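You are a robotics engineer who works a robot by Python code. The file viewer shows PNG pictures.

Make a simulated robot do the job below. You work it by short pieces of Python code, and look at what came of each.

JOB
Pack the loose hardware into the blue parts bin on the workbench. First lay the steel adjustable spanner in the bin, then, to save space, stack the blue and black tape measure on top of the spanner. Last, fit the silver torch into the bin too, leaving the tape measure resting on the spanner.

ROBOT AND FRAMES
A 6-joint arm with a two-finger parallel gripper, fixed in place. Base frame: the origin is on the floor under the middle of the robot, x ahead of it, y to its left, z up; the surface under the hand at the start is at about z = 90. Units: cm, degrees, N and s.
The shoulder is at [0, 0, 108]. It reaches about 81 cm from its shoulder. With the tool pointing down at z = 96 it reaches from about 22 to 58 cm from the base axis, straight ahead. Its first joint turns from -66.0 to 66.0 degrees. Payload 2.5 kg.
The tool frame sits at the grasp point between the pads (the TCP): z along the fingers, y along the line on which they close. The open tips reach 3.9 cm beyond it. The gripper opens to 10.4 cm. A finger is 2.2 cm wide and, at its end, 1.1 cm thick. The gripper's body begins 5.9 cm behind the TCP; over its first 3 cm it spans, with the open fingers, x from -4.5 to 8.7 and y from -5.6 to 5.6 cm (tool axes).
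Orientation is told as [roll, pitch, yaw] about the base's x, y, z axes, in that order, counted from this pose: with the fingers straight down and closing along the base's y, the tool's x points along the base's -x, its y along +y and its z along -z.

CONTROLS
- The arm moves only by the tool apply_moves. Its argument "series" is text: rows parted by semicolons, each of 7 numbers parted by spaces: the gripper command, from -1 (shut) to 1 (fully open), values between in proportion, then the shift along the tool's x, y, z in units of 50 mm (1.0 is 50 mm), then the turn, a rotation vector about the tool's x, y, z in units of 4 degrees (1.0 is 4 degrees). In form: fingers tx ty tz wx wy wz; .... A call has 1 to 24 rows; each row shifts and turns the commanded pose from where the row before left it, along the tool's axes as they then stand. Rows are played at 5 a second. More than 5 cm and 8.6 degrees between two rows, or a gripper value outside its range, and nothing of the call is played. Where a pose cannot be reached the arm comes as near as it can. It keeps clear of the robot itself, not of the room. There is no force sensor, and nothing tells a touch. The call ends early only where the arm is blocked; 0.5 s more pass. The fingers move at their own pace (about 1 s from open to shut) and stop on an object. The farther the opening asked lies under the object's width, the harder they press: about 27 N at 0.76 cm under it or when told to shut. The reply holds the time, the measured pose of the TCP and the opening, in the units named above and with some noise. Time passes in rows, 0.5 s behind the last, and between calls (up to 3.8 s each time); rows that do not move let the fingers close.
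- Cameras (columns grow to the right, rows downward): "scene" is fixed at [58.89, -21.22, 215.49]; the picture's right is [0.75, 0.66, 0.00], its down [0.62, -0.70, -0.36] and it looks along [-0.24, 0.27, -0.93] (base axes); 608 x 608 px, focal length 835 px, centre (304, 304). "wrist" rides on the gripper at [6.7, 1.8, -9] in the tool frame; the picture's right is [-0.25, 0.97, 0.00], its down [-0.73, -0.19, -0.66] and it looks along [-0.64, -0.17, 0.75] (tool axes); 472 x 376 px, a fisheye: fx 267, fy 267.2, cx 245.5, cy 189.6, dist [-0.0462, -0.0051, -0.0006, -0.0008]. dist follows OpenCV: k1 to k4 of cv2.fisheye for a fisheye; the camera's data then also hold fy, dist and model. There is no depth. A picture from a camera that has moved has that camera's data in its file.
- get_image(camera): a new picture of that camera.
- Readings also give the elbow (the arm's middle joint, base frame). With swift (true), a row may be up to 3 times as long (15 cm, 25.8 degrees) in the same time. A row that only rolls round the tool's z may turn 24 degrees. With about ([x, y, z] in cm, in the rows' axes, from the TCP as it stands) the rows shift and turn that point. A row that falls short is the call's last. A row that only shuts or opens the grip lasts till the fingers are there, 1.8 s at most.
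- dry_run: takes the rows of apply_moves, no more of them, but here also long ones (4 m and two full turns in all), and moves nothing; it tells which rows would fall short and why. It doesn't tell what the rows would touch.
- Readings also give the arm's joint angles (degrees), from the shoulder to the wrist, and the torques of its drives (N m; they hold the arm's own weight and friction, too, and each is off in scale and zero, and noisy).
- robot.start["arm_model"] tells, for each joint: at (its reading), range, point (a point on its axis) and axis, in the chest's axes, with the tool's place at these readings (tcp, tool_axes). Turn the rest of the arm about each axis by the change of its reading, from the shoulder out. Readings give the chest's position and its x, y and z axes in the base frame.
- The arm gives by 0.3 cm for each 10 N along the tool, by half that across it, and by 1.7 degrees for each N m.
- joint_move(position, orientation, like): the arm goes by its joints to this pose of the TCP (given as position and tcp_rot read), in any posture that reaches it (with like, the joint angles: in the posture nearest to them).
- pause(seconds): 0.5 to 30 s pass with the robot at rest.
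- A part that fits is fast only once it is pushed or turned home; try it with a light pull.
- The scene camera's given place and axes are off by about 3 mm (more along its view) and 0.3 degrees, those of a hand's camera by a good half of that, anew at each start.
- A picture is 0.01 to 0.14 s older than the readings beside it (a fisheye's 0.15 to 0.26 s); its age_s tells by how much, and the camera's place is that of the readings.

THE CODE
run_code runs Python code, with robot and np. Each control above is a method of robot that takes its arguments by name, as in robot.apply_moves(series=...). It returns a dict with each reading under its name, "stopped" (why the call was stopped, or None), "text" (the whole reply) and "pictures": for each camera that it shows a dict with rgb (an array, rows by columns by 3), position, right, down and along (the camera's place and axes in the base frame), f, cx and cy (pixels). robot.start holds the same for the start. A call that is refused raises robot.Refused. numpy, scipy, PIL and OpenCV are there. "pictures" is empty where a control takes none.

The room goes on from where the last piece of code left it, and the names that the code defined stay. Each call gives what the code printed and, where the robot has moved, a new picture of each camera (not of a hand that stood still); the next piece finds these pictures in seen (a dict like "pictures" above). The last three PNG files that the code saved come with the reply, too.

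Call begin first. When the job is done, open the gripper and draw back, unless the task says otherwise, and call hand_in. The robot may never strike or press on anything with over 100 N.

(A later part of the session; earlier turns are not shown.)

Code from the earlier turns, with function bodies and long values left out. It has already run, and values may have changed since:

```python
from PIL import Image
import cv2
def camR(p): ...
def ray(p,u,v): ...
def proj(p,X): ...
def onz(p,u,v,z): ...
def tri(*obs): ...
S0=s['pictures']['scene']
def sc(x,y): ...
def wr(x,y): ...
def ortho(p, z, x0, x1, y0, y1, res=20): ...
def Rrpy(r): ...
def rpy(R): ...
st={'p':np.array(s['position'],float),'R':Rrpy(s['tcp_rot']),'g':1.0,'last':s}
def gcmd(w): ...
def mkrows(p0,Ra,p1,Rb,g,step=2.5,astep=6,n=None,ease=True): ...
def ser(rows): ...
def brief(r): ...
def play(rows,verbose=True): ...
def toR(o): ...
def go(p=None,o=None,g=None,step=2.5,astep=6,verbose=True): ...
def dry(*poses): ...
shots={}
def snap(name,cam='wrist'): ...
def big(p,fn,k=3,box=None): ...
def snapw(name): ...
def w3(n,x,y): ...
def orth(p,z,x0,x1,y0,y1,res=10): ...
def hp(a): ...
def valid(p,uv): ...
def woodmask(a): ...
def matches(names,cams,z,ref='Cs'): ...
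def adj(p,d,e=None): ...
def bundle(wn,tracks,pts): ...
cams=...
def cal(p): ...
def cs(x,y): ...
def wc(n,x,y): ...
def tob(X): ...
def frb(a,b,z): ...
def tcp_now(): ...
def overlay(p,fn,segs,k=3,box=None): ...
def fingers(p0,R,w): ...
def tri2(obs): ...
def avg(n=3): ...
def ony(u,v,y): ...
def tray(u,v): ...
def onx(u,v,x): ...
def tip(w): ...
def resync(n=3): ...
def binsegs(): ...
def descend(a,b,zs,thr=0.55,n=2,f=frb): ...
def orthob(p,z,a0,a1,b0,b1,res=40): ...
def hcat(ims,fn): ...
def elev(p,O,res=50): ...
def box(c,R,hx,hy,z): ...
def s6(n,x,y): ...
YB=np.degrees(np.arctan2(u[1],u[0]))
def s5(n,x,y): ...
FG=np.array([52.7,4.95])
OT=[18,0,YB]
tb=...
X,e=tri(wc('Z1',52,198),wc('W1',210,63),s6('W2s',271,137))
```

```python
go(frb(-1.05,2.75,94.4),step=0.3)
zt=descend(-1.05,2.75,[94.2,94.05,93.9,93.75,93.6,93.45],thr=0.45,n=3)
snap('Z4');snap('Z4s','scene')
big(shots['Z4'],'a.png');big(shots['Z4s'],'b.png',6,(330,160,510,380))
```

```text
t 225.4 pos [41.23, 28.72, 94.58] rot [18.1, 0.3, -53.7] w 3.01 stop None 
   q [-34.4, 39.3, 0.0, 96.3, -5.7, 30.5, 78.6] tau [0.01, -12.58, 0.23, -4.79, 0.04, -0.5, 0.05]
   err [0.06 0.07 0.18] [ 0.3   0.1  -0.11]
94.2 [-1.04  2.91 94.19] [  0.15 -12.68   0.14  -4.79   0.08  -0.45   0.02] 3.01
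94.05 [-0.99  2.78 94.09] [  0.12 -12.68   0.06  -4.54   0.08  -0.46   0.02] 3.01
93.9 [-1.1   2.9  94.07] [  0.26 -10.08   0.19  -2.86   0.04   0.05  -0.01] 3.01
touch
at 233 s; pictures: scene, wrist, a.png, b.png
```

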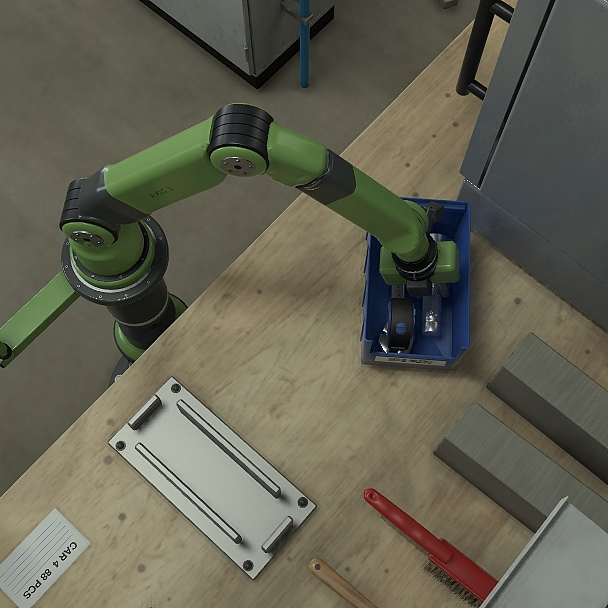

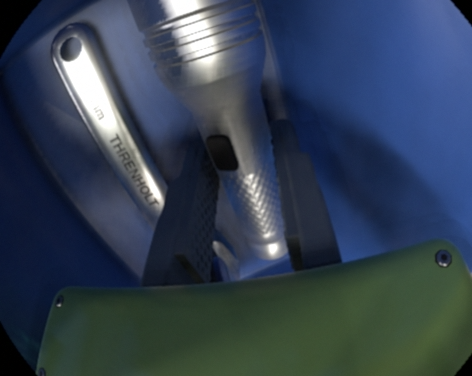

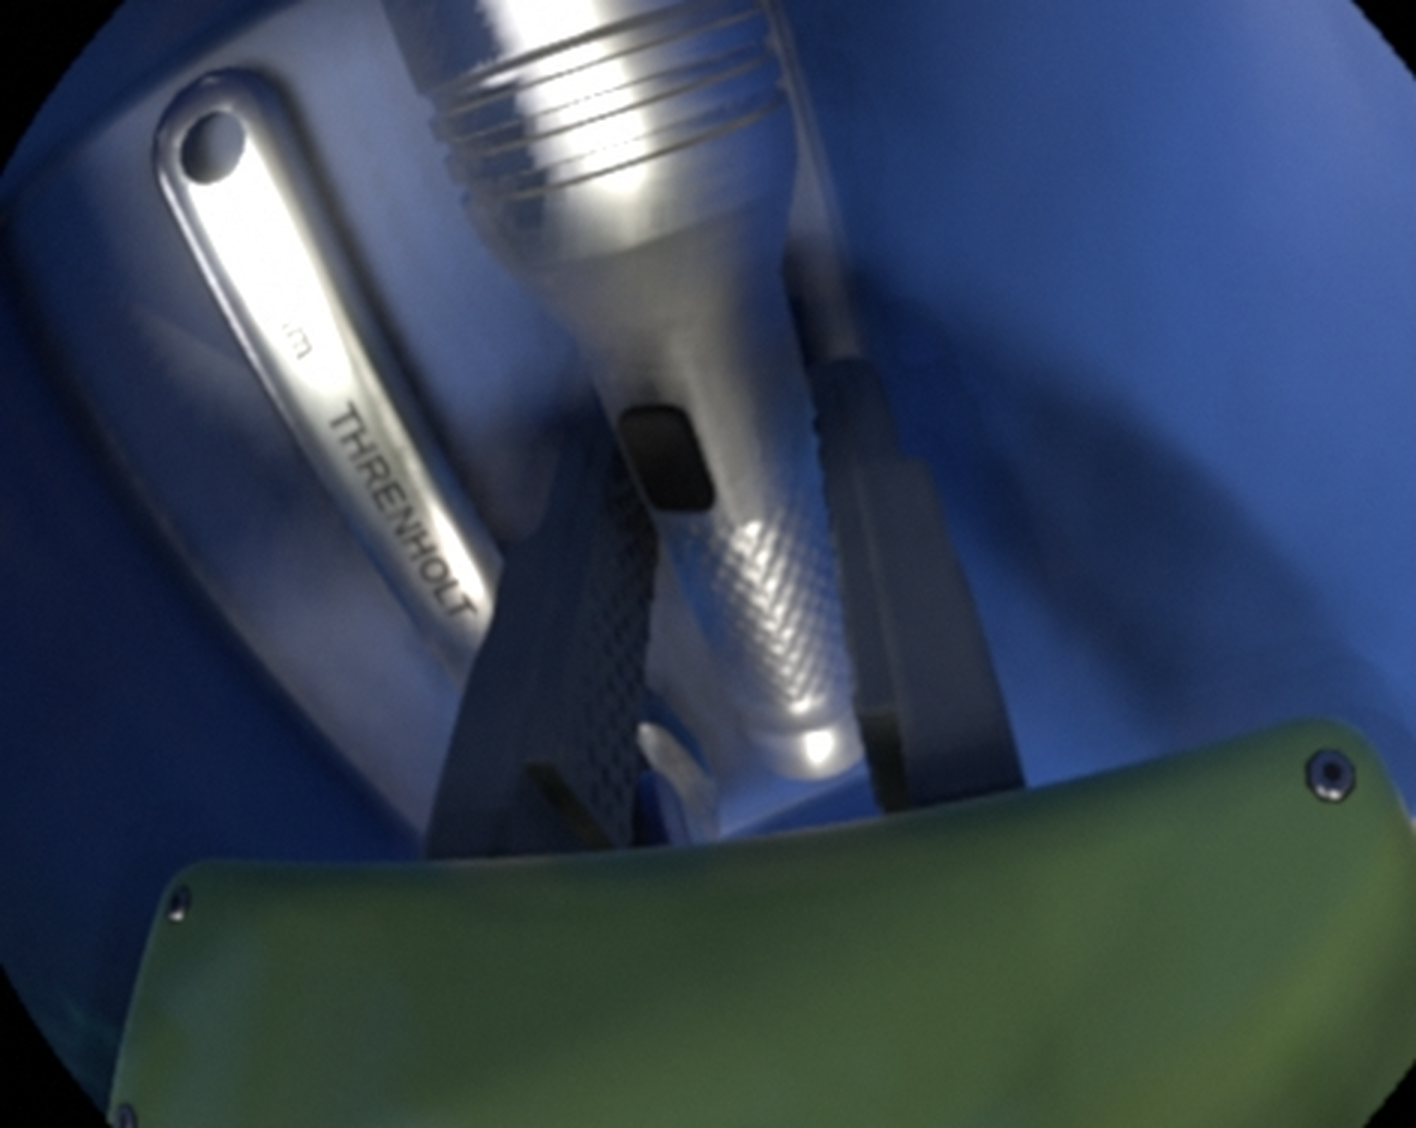

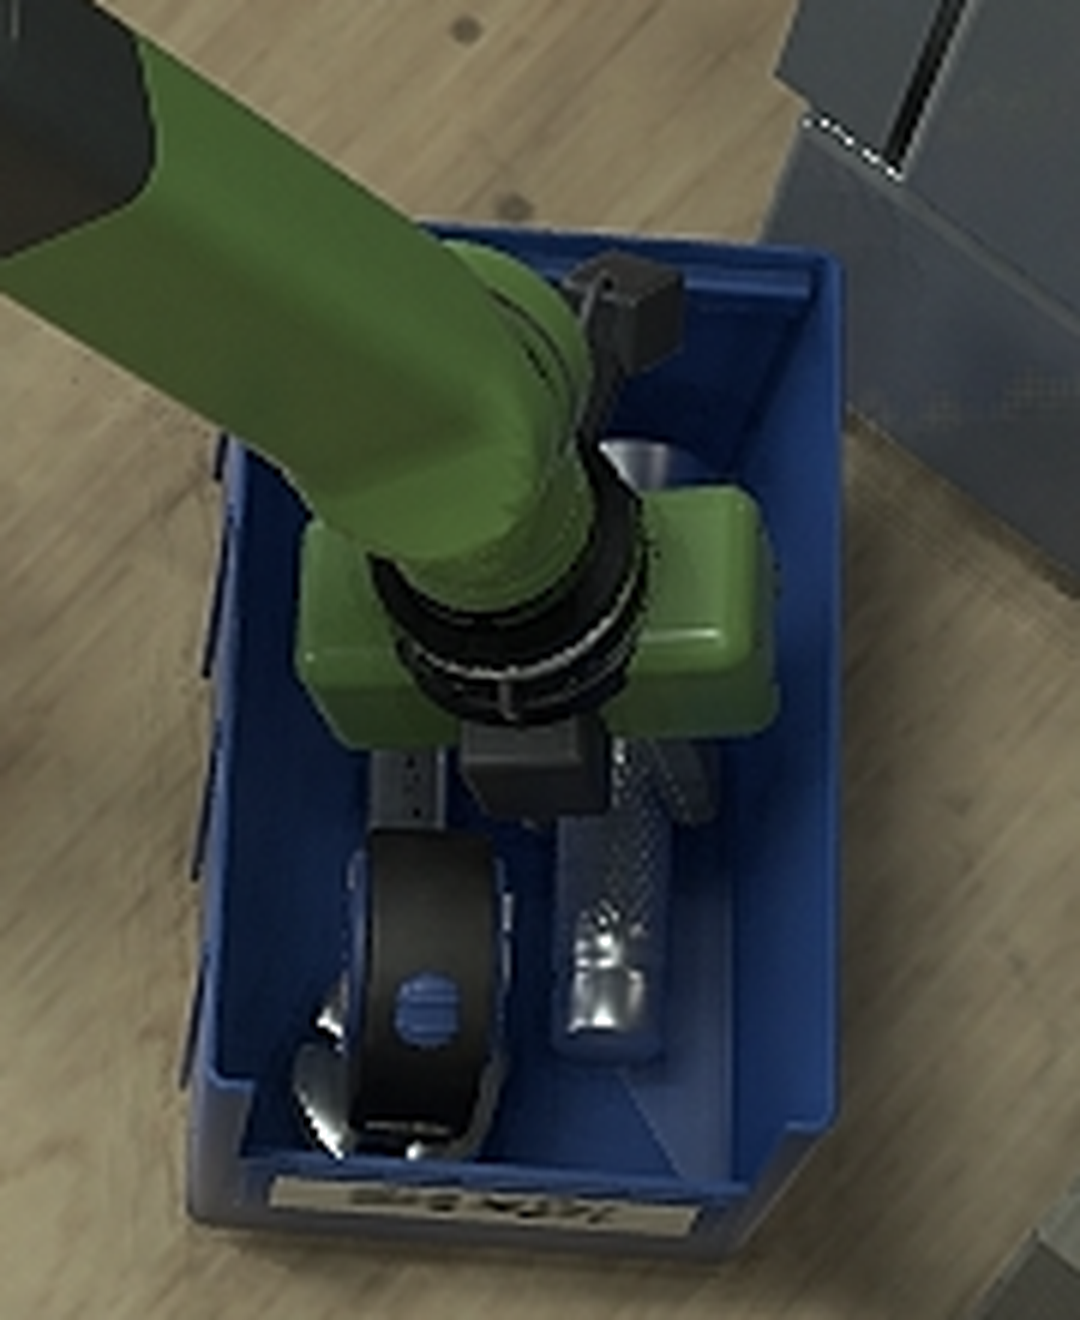

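```python
go(frb(-1.05,2.75,94.03),step=0.3);print(avg(1))
go(g=gcmd(3.25));print(avg(2))
go(frb(-1.05,2.72,94.2),g=gcmd(3.7),step=0.3);print(avg(2));snap('AA')
go(st['p']-st['R'][:,2]*3.0,step=0.5);print(avg(2));snap('AB');snap('ABs','scene')
big(shots['AA'],'a.png');big(shots['AB'],'b.png');big(shots['ABs'],'c.png',6,(330,160,510,380))
```

```text
t 233.3 pos [41.24, 28.77, 94.08] rot [18.3, 0.3, -53.7] w 3.01 stop None 
   q [-34.5, 39.9, 0.0, 96.8, -5.2, 29.2, 78.9] tau [0.07, -10.67, 0.17, -3.91, -0.06, -0.12, -0.01]
   err [0.07 0.12 0.05] [ 0.42 -0.06 -0.12]
(array([41.24, 28.77, 94.08]), array([  0.13, -11.02,   0.  ,  -4.17,   0.09,  -0.37,  -0.05]))
t 234.5 pos [41.32, 28.92, 93.93] rot [18.1, -0.1, -53.7] w 3.19 stop None 
   q [-34.8, 40.0, 0.0, 96.4, -6.5, 29.5, 80.0] tau [-0.01, -11.61, 0.14, -4.26, -0.05, -0.44, 0.06]
   err [ 0.15  0.27 -0.1 ] [-0.02 -0.14 -0.11]
(array([41.32, 28.91, 93.93]), array([  0.27, -11.72,   0.  ,  -4.  ,   0.04,  -0.39,  -0.02]))
t 236.2 pos [41.31, 28.87, 94.17] rot [18.1, -0.1, -53.7] w 3.72 stop None 
   q [-34.8, 39.7, 0.0, 96.7, -6.6, 29.6, 80.0] tau [0.22, -11.48, -0.19, -4.48, 0.03, -0.34, -0.02]
   err [ 0.17  0.24 -0.03] [-0.02 -0.14 -0.11]
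(array([41.31, 28.87, 94.17]), array([  0.2 , -11.75,   0.1 ,  -4.16,   0.08,  -0.41,   0.01]))
t 239.1 pos [40.52, 28.24, 97.04] rot [18.1, -0.1, -53.7] w 3.72 stop None 
   q [-34.6, 35.4, 0.0, 97.7, -7.6, 33.3, 78.9] tau [-0.02, -11.03, 0.1, -4.18, 0.03, -0.27, -0.03]
   err [ 0.12  0.16 -0.01] [-0.02 -0.14 -0.11]
(array([40.51, 28.25, 97.02]), array([  0.24, -10.96,   0.16,  -4.43,   0.07,  -0.33,  -0.01]))
at 240 s; pictures: scene, wrist, a.png, b.png, c.png
```

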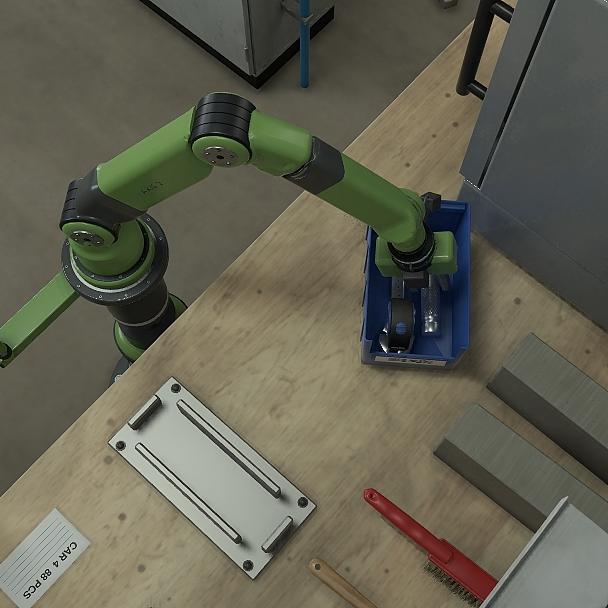

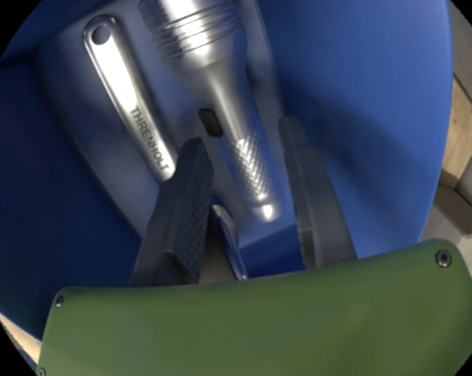

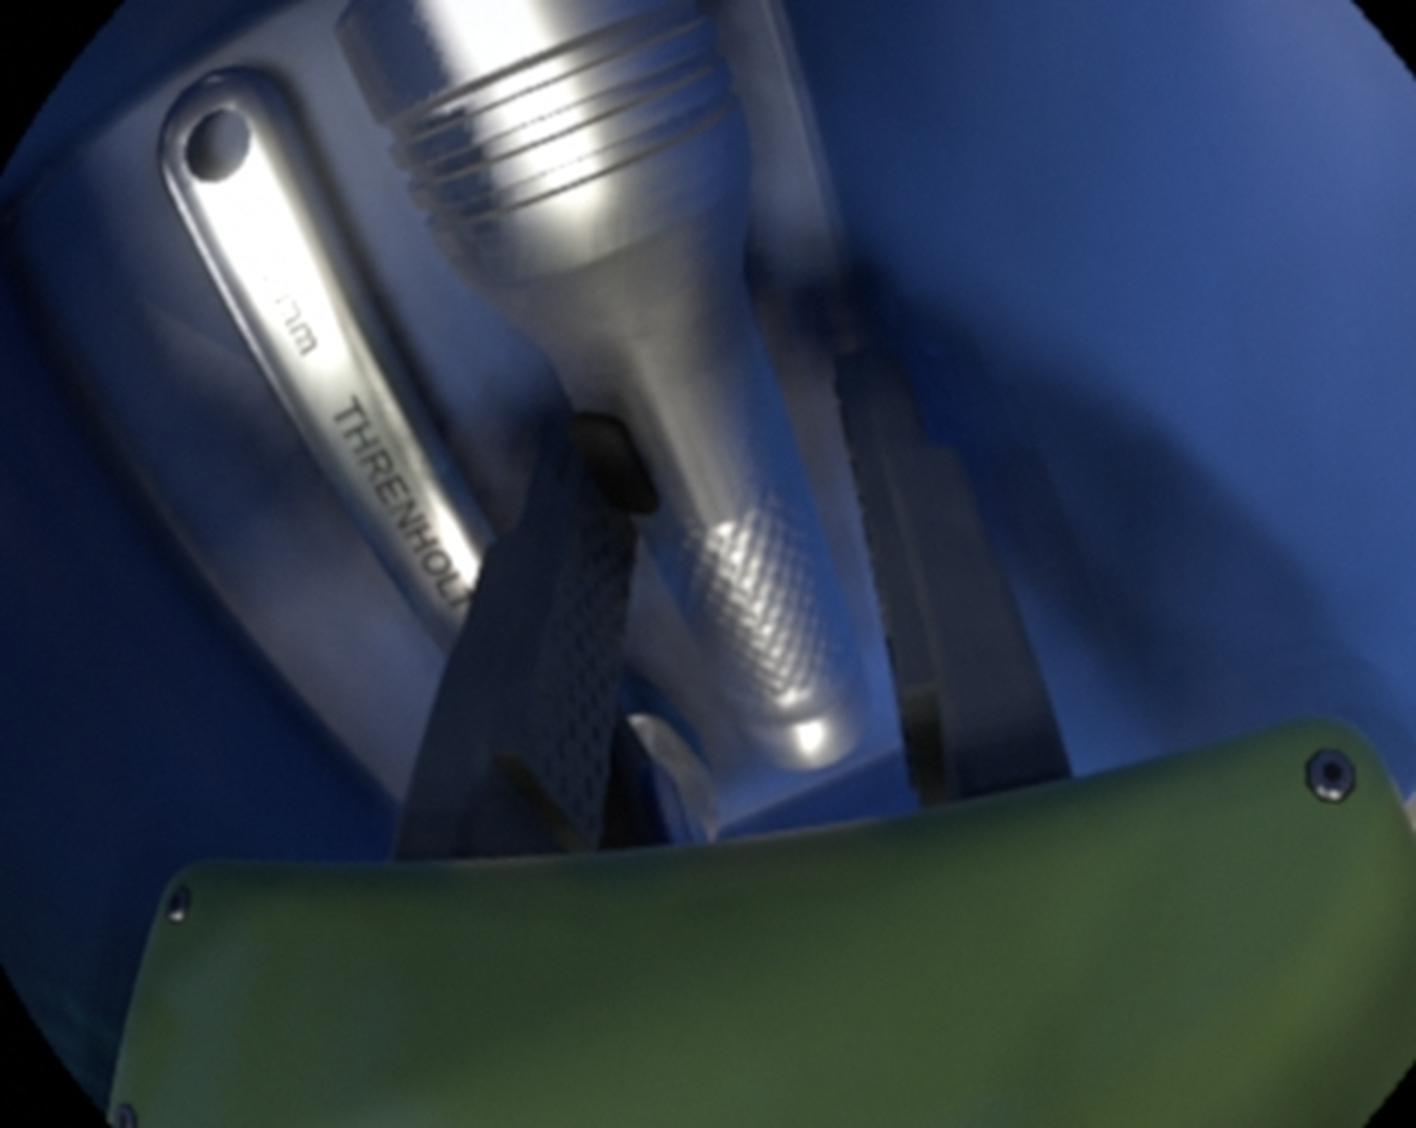

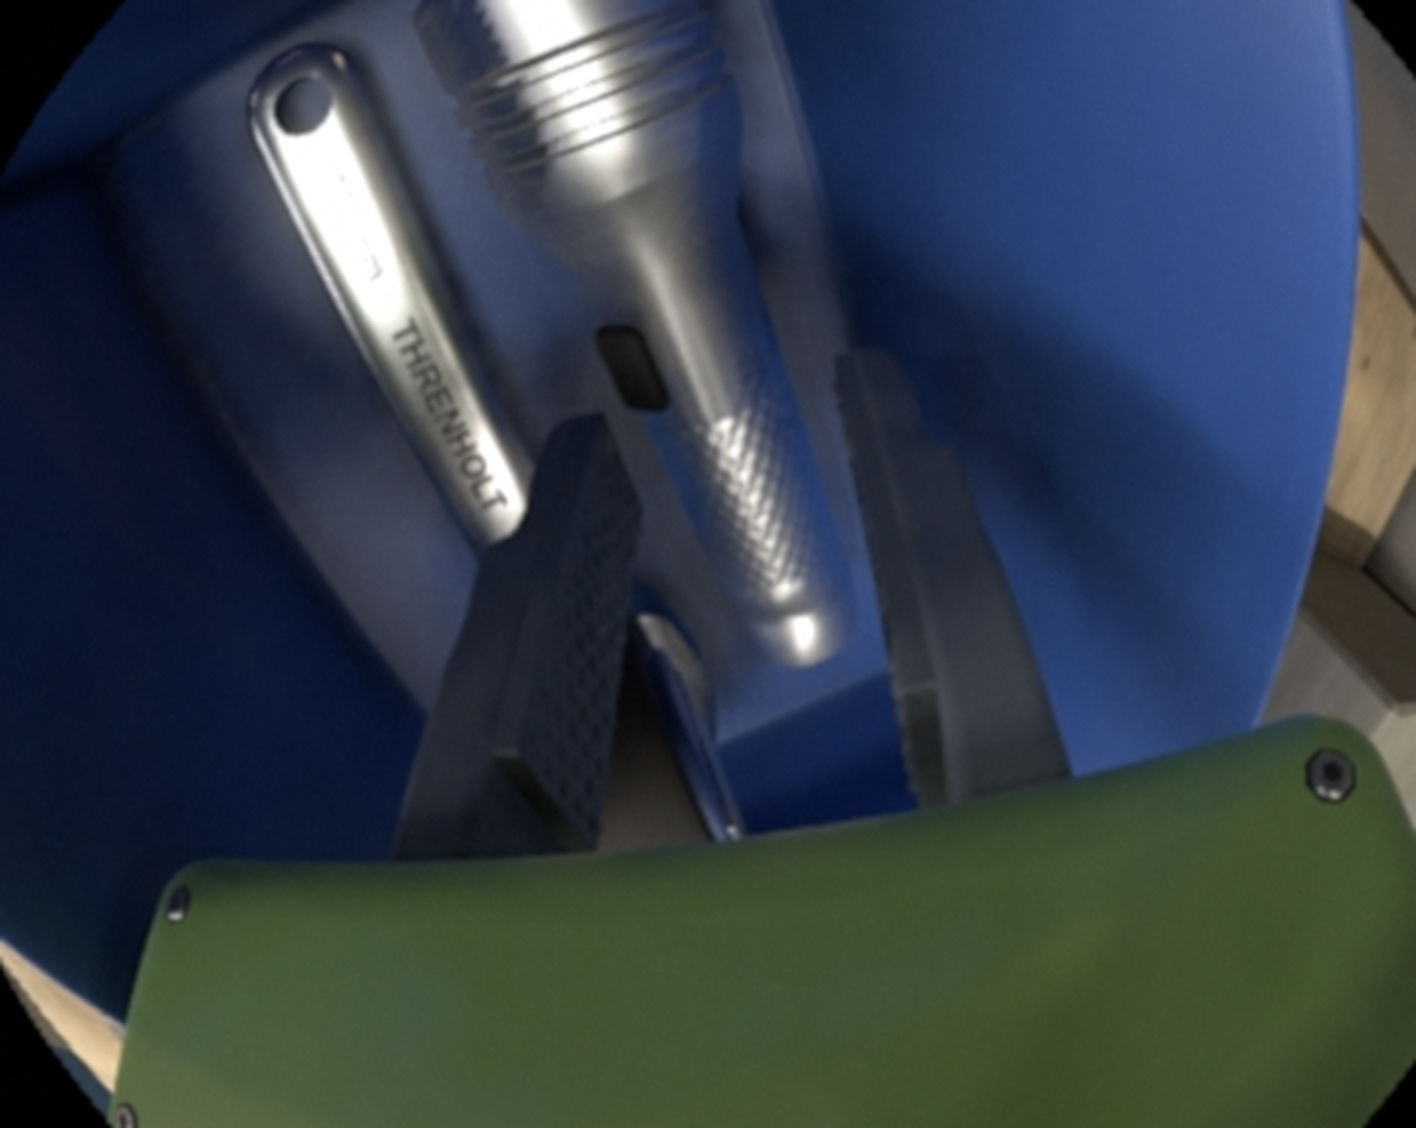

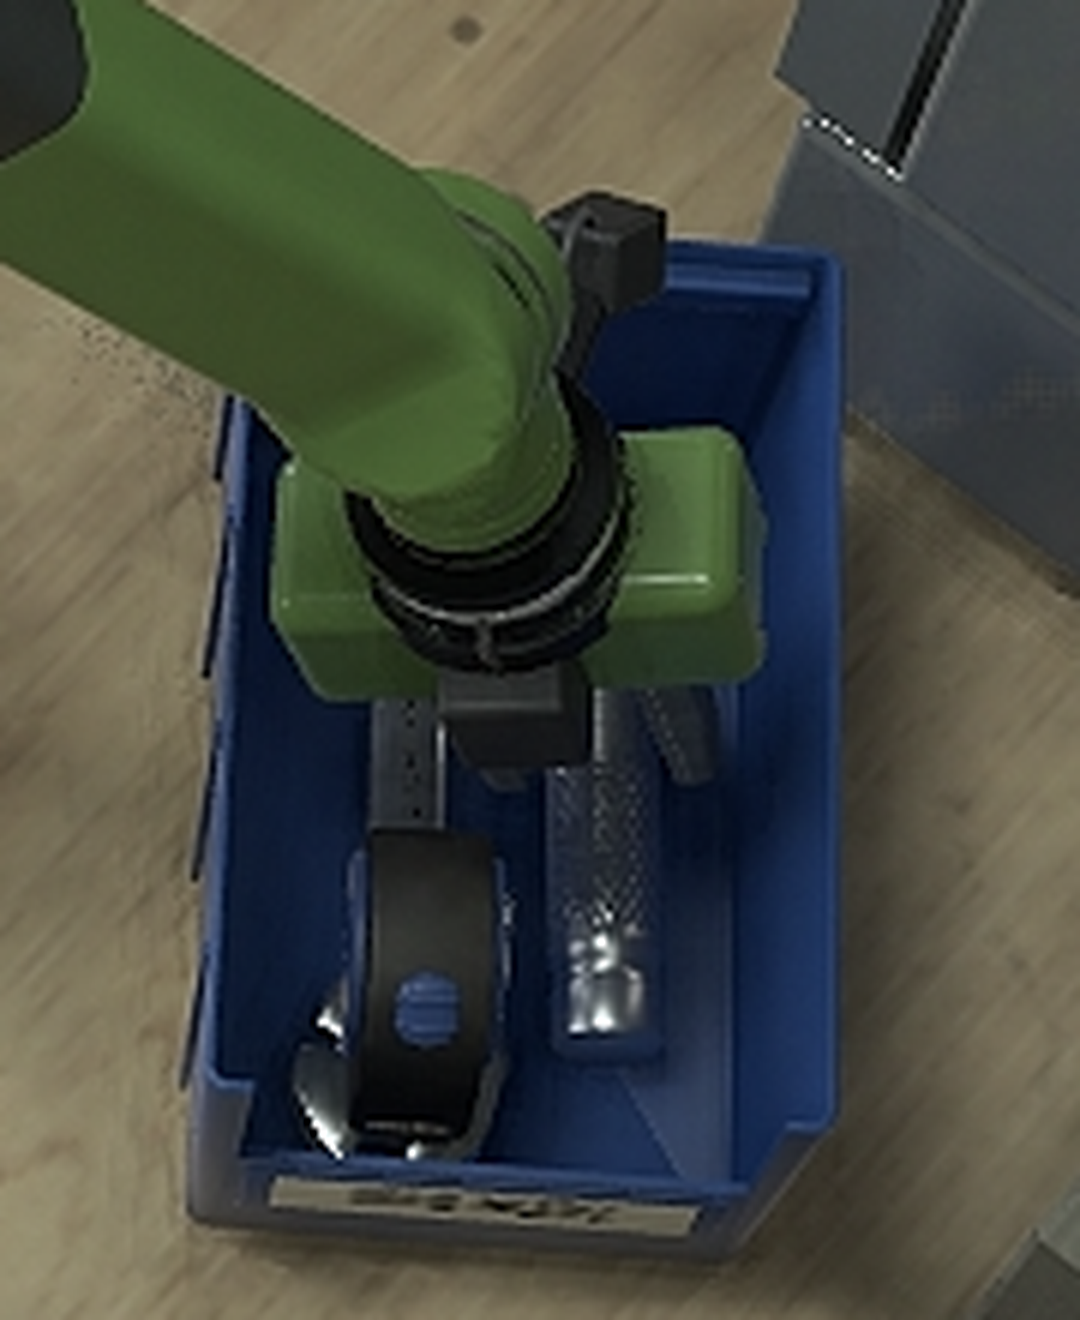

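```python
go(st['p']+[0,0,13],step=1.2)
go(frb(-1,1,112),[0,0,YB],step=1.2,astep=4)
go(g=1);snapw('AC')
go([30,14,120],[0,0,0],step=2.0);snapw('AD');snap('ADs','scene')
robot.pause(seconds=10);snap('AE');snap('AEs','scene')
box_=(355,195,480,375)
d1=np.abs(shots['AEs']['rgb'].astype(float)-shots['ADs']['rgb']).mean(-1)[195:375,355:480];print('change in bin over 10 s',d1.mean(),d1.max())
dd=np.abs(shots['AEs']['rgb'].astype(float)-S0['rgb']).mean(-1)
big(shots['AC'],'a.png');big(shots['AEs'],'b.png',6,(330,180,510,380));Image.fromarray(np.clip(dd*4,0,255).astype(np.uint8)).save('c.png')
```

```text
t 243.0 pos [40.61, 28.23, 109.95] rot [18.1, -0.1, -53.7] w 3.72 stop None 
   q [-34.6, 25.5, 0.0, 84.9, -15.6, 60.2, 71.7] tau [0.1, -10.01, 0.05, -4.93, 0.01, -0.3, 0.01]
   err [ 0.21  0.15 -0.1 ] [-0.02 -0.14 -0.11]
t 244.7 pos [39.92, 27.62, 111.85] rot [0.1, -0.1, -53.6] w 3.72 stop None 
   q [-34.8, 35.8, 0.0, 60.8, -31.0, 100.2, 57.5] tau [0.49, -11.79, 0.0, -4.95, -0.04, 0.05, -0.04]
   err [ 0.13  0.05 -0.15] [-0.02 -0.14 -0.01]
t 245.6 pos [39.93, 27.59, 111.87] rot [0.1, -0.1, -53.6] w 10.4 stop None 
   q [-34.8, 35.8, 0.0, 60.7, -31.0, 100.4, 57.4] tau [0.05, -11.73, 0.07, -4.74, 0.03, -0.01, 0.01]
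   err [ 0.14  0.02 -0.13] [-0.02 -0.14 -0.01]
t 248.8 pos [30.09, 14.04, 120.01] rot [0.1, -0.3, 0.0] w 10.4 stop None 
   q [-24.9, 5.7, 0.0, 89.4, -31.8, 102.1, -6.9] tau [0.42, -6.58, -0.03, -4.69, 0.12, -0.1, -0.05]
   err [0.09 0.04 0.01] [ 0.1 -0.3  0. ]
change in bin over 10 s 0.8212148148148147 35.0
at 259 s; pictures: scene, wrist, a.png, b.png, c.png
```

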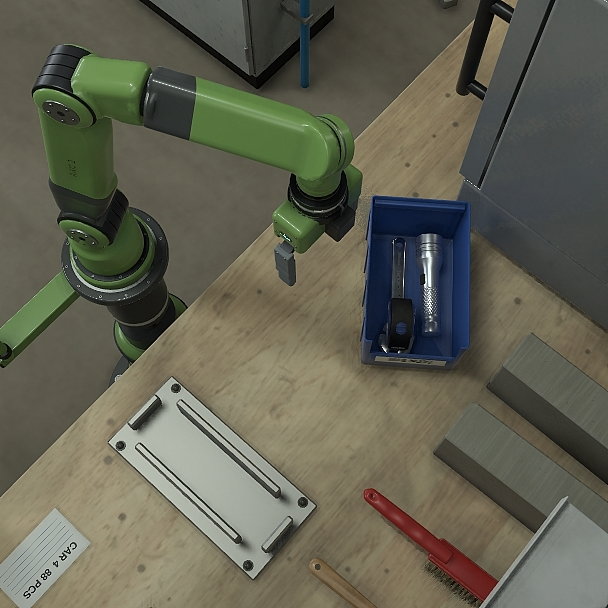

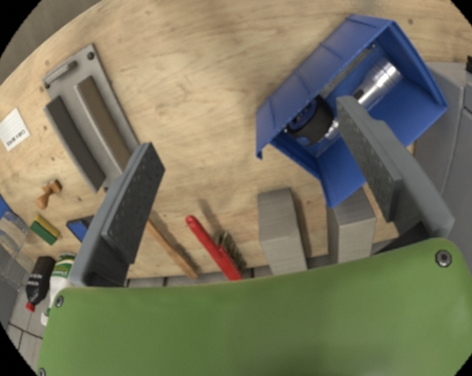

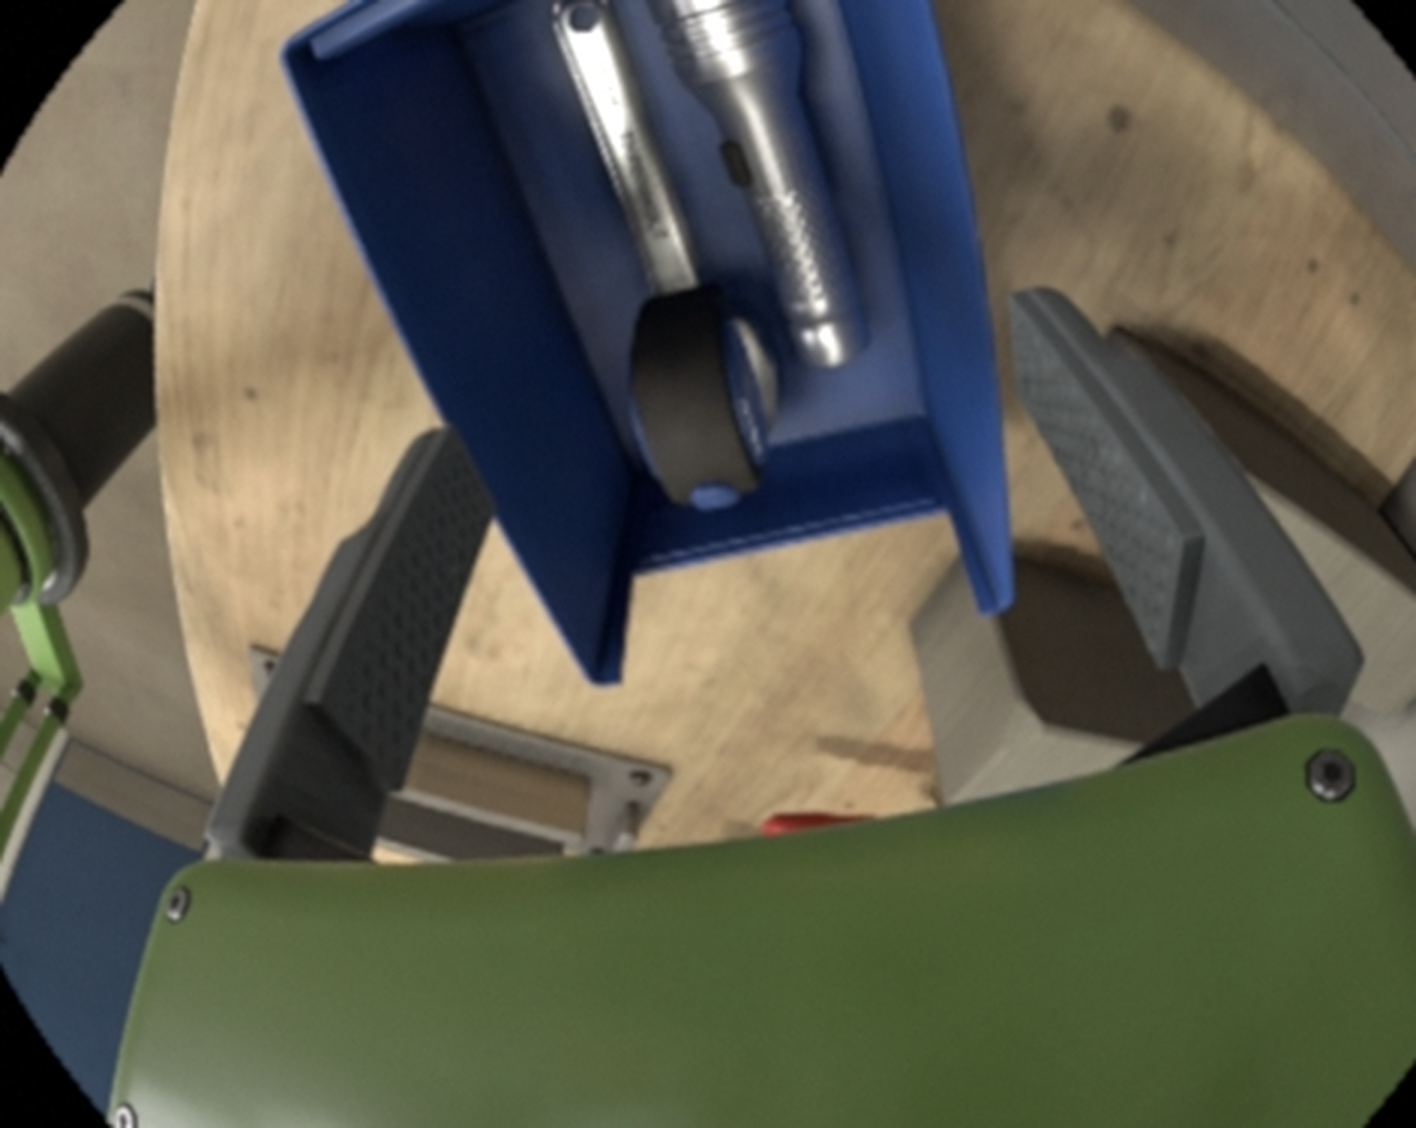

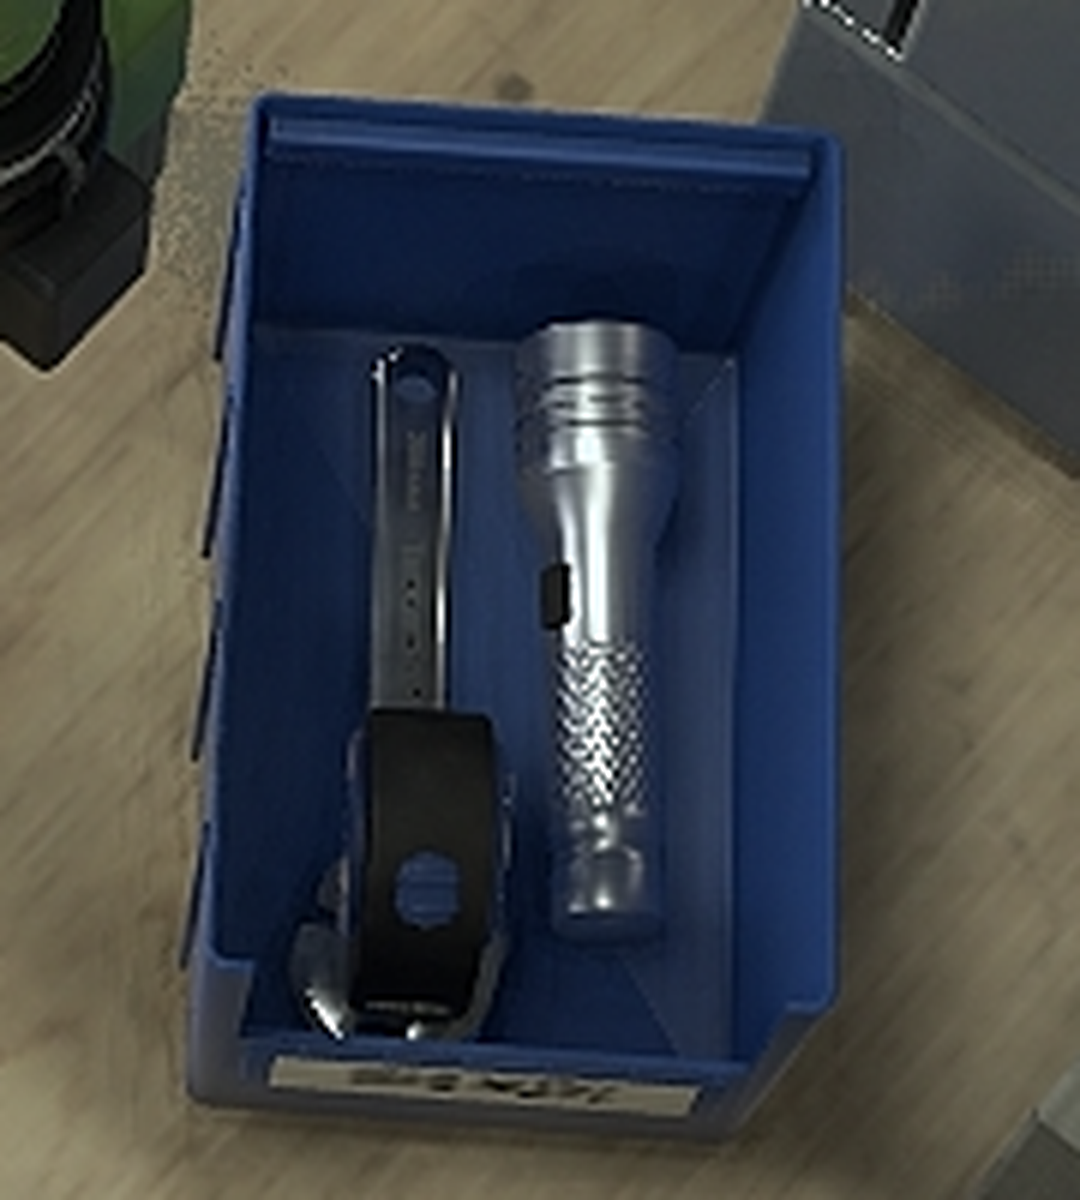

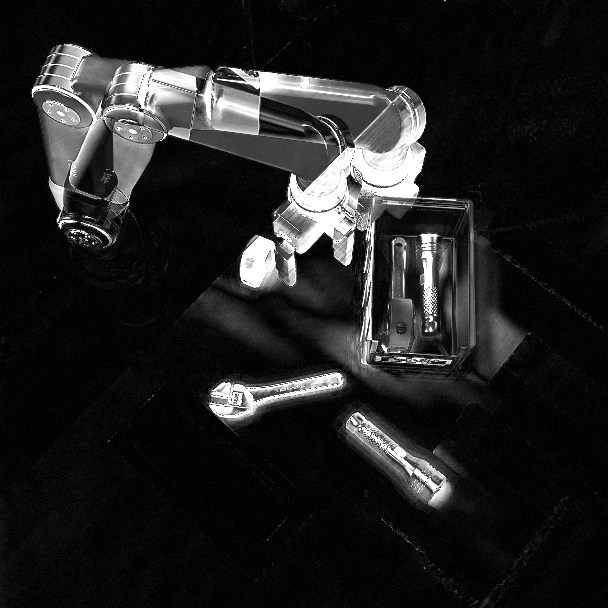

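```python
robot.pause(seconds=20);snap('AFs','scene')
def sh(a,b,bx):
    x0,y0,x1,y1=bx
    A=shots[a]['rgb'][y0:y1,x0:x1].mean(-1).astype(np.float32);Bq=shots[b]['rgb'][y0:y1,x0:x1].mean(-1).astype(np.float32)
    return np.array(cv2.findTransformECC(A,Bq,np.eye(2,3,dtype=np.float32),cv2.MOTION_TRANSLATION)[1][:,2])
for nm,bx in{'tape':(384,294,416,352),'torch head':(412,228,448,290),'torch tail':(418,300,444,342),'spanner':(386,232,412,290)}.items():
    print(nm,sh('ADs','AEs',bx),sh('AEs','AFs',bx))
cams['AC']=cal(shots['AC']);cams['AFs']=cal(shots['AFs']);cams['AE']=cal(shots['AE'])
print('tape button',tob(tri(wc('AC',714,496),s6('AFs',428,888))[0]),'(96.3 high when it stood on the bench)')
big(shots['AFs'],'b.png',5,(330,180,510,380))
```

```text
tape [ 0. -0.] [-0.    0.01]
torch head [ 0. -0.] [0.   0.01]
torch tail [-0.02 -0.01] [0.01 0.01]
spanner [-0.    0.01] [0.   0.01]
tape button [ 7.84 -1.66 98.17] (96.3 high when it stood on the bench)
at 279 s; pictures: scene, wrist, b.png
```

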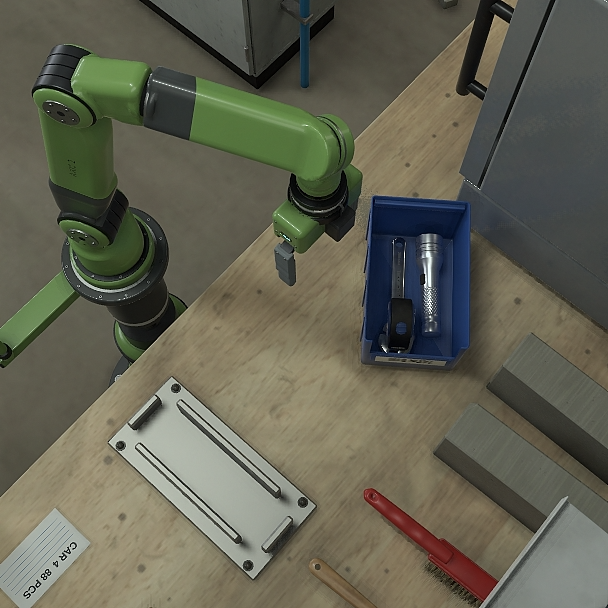

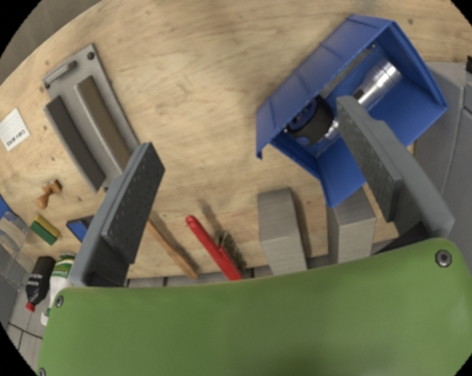

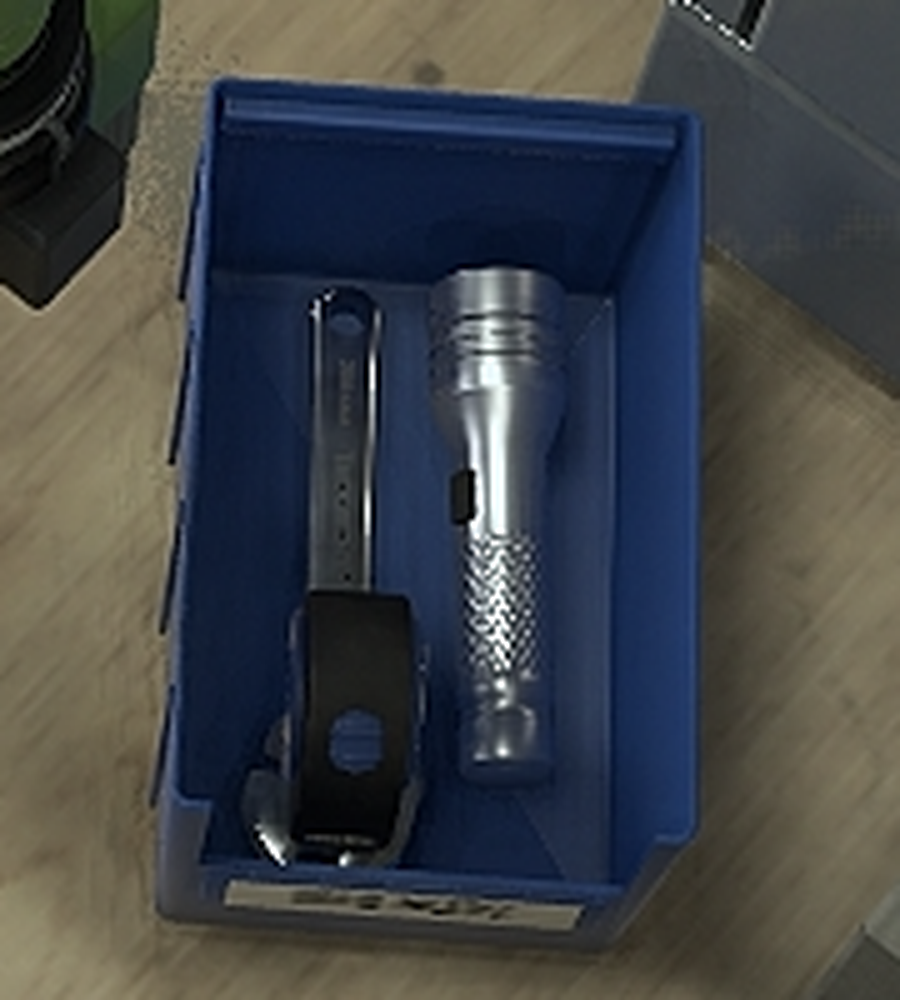

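Request:
hand_in()

```text
Handed in.
```

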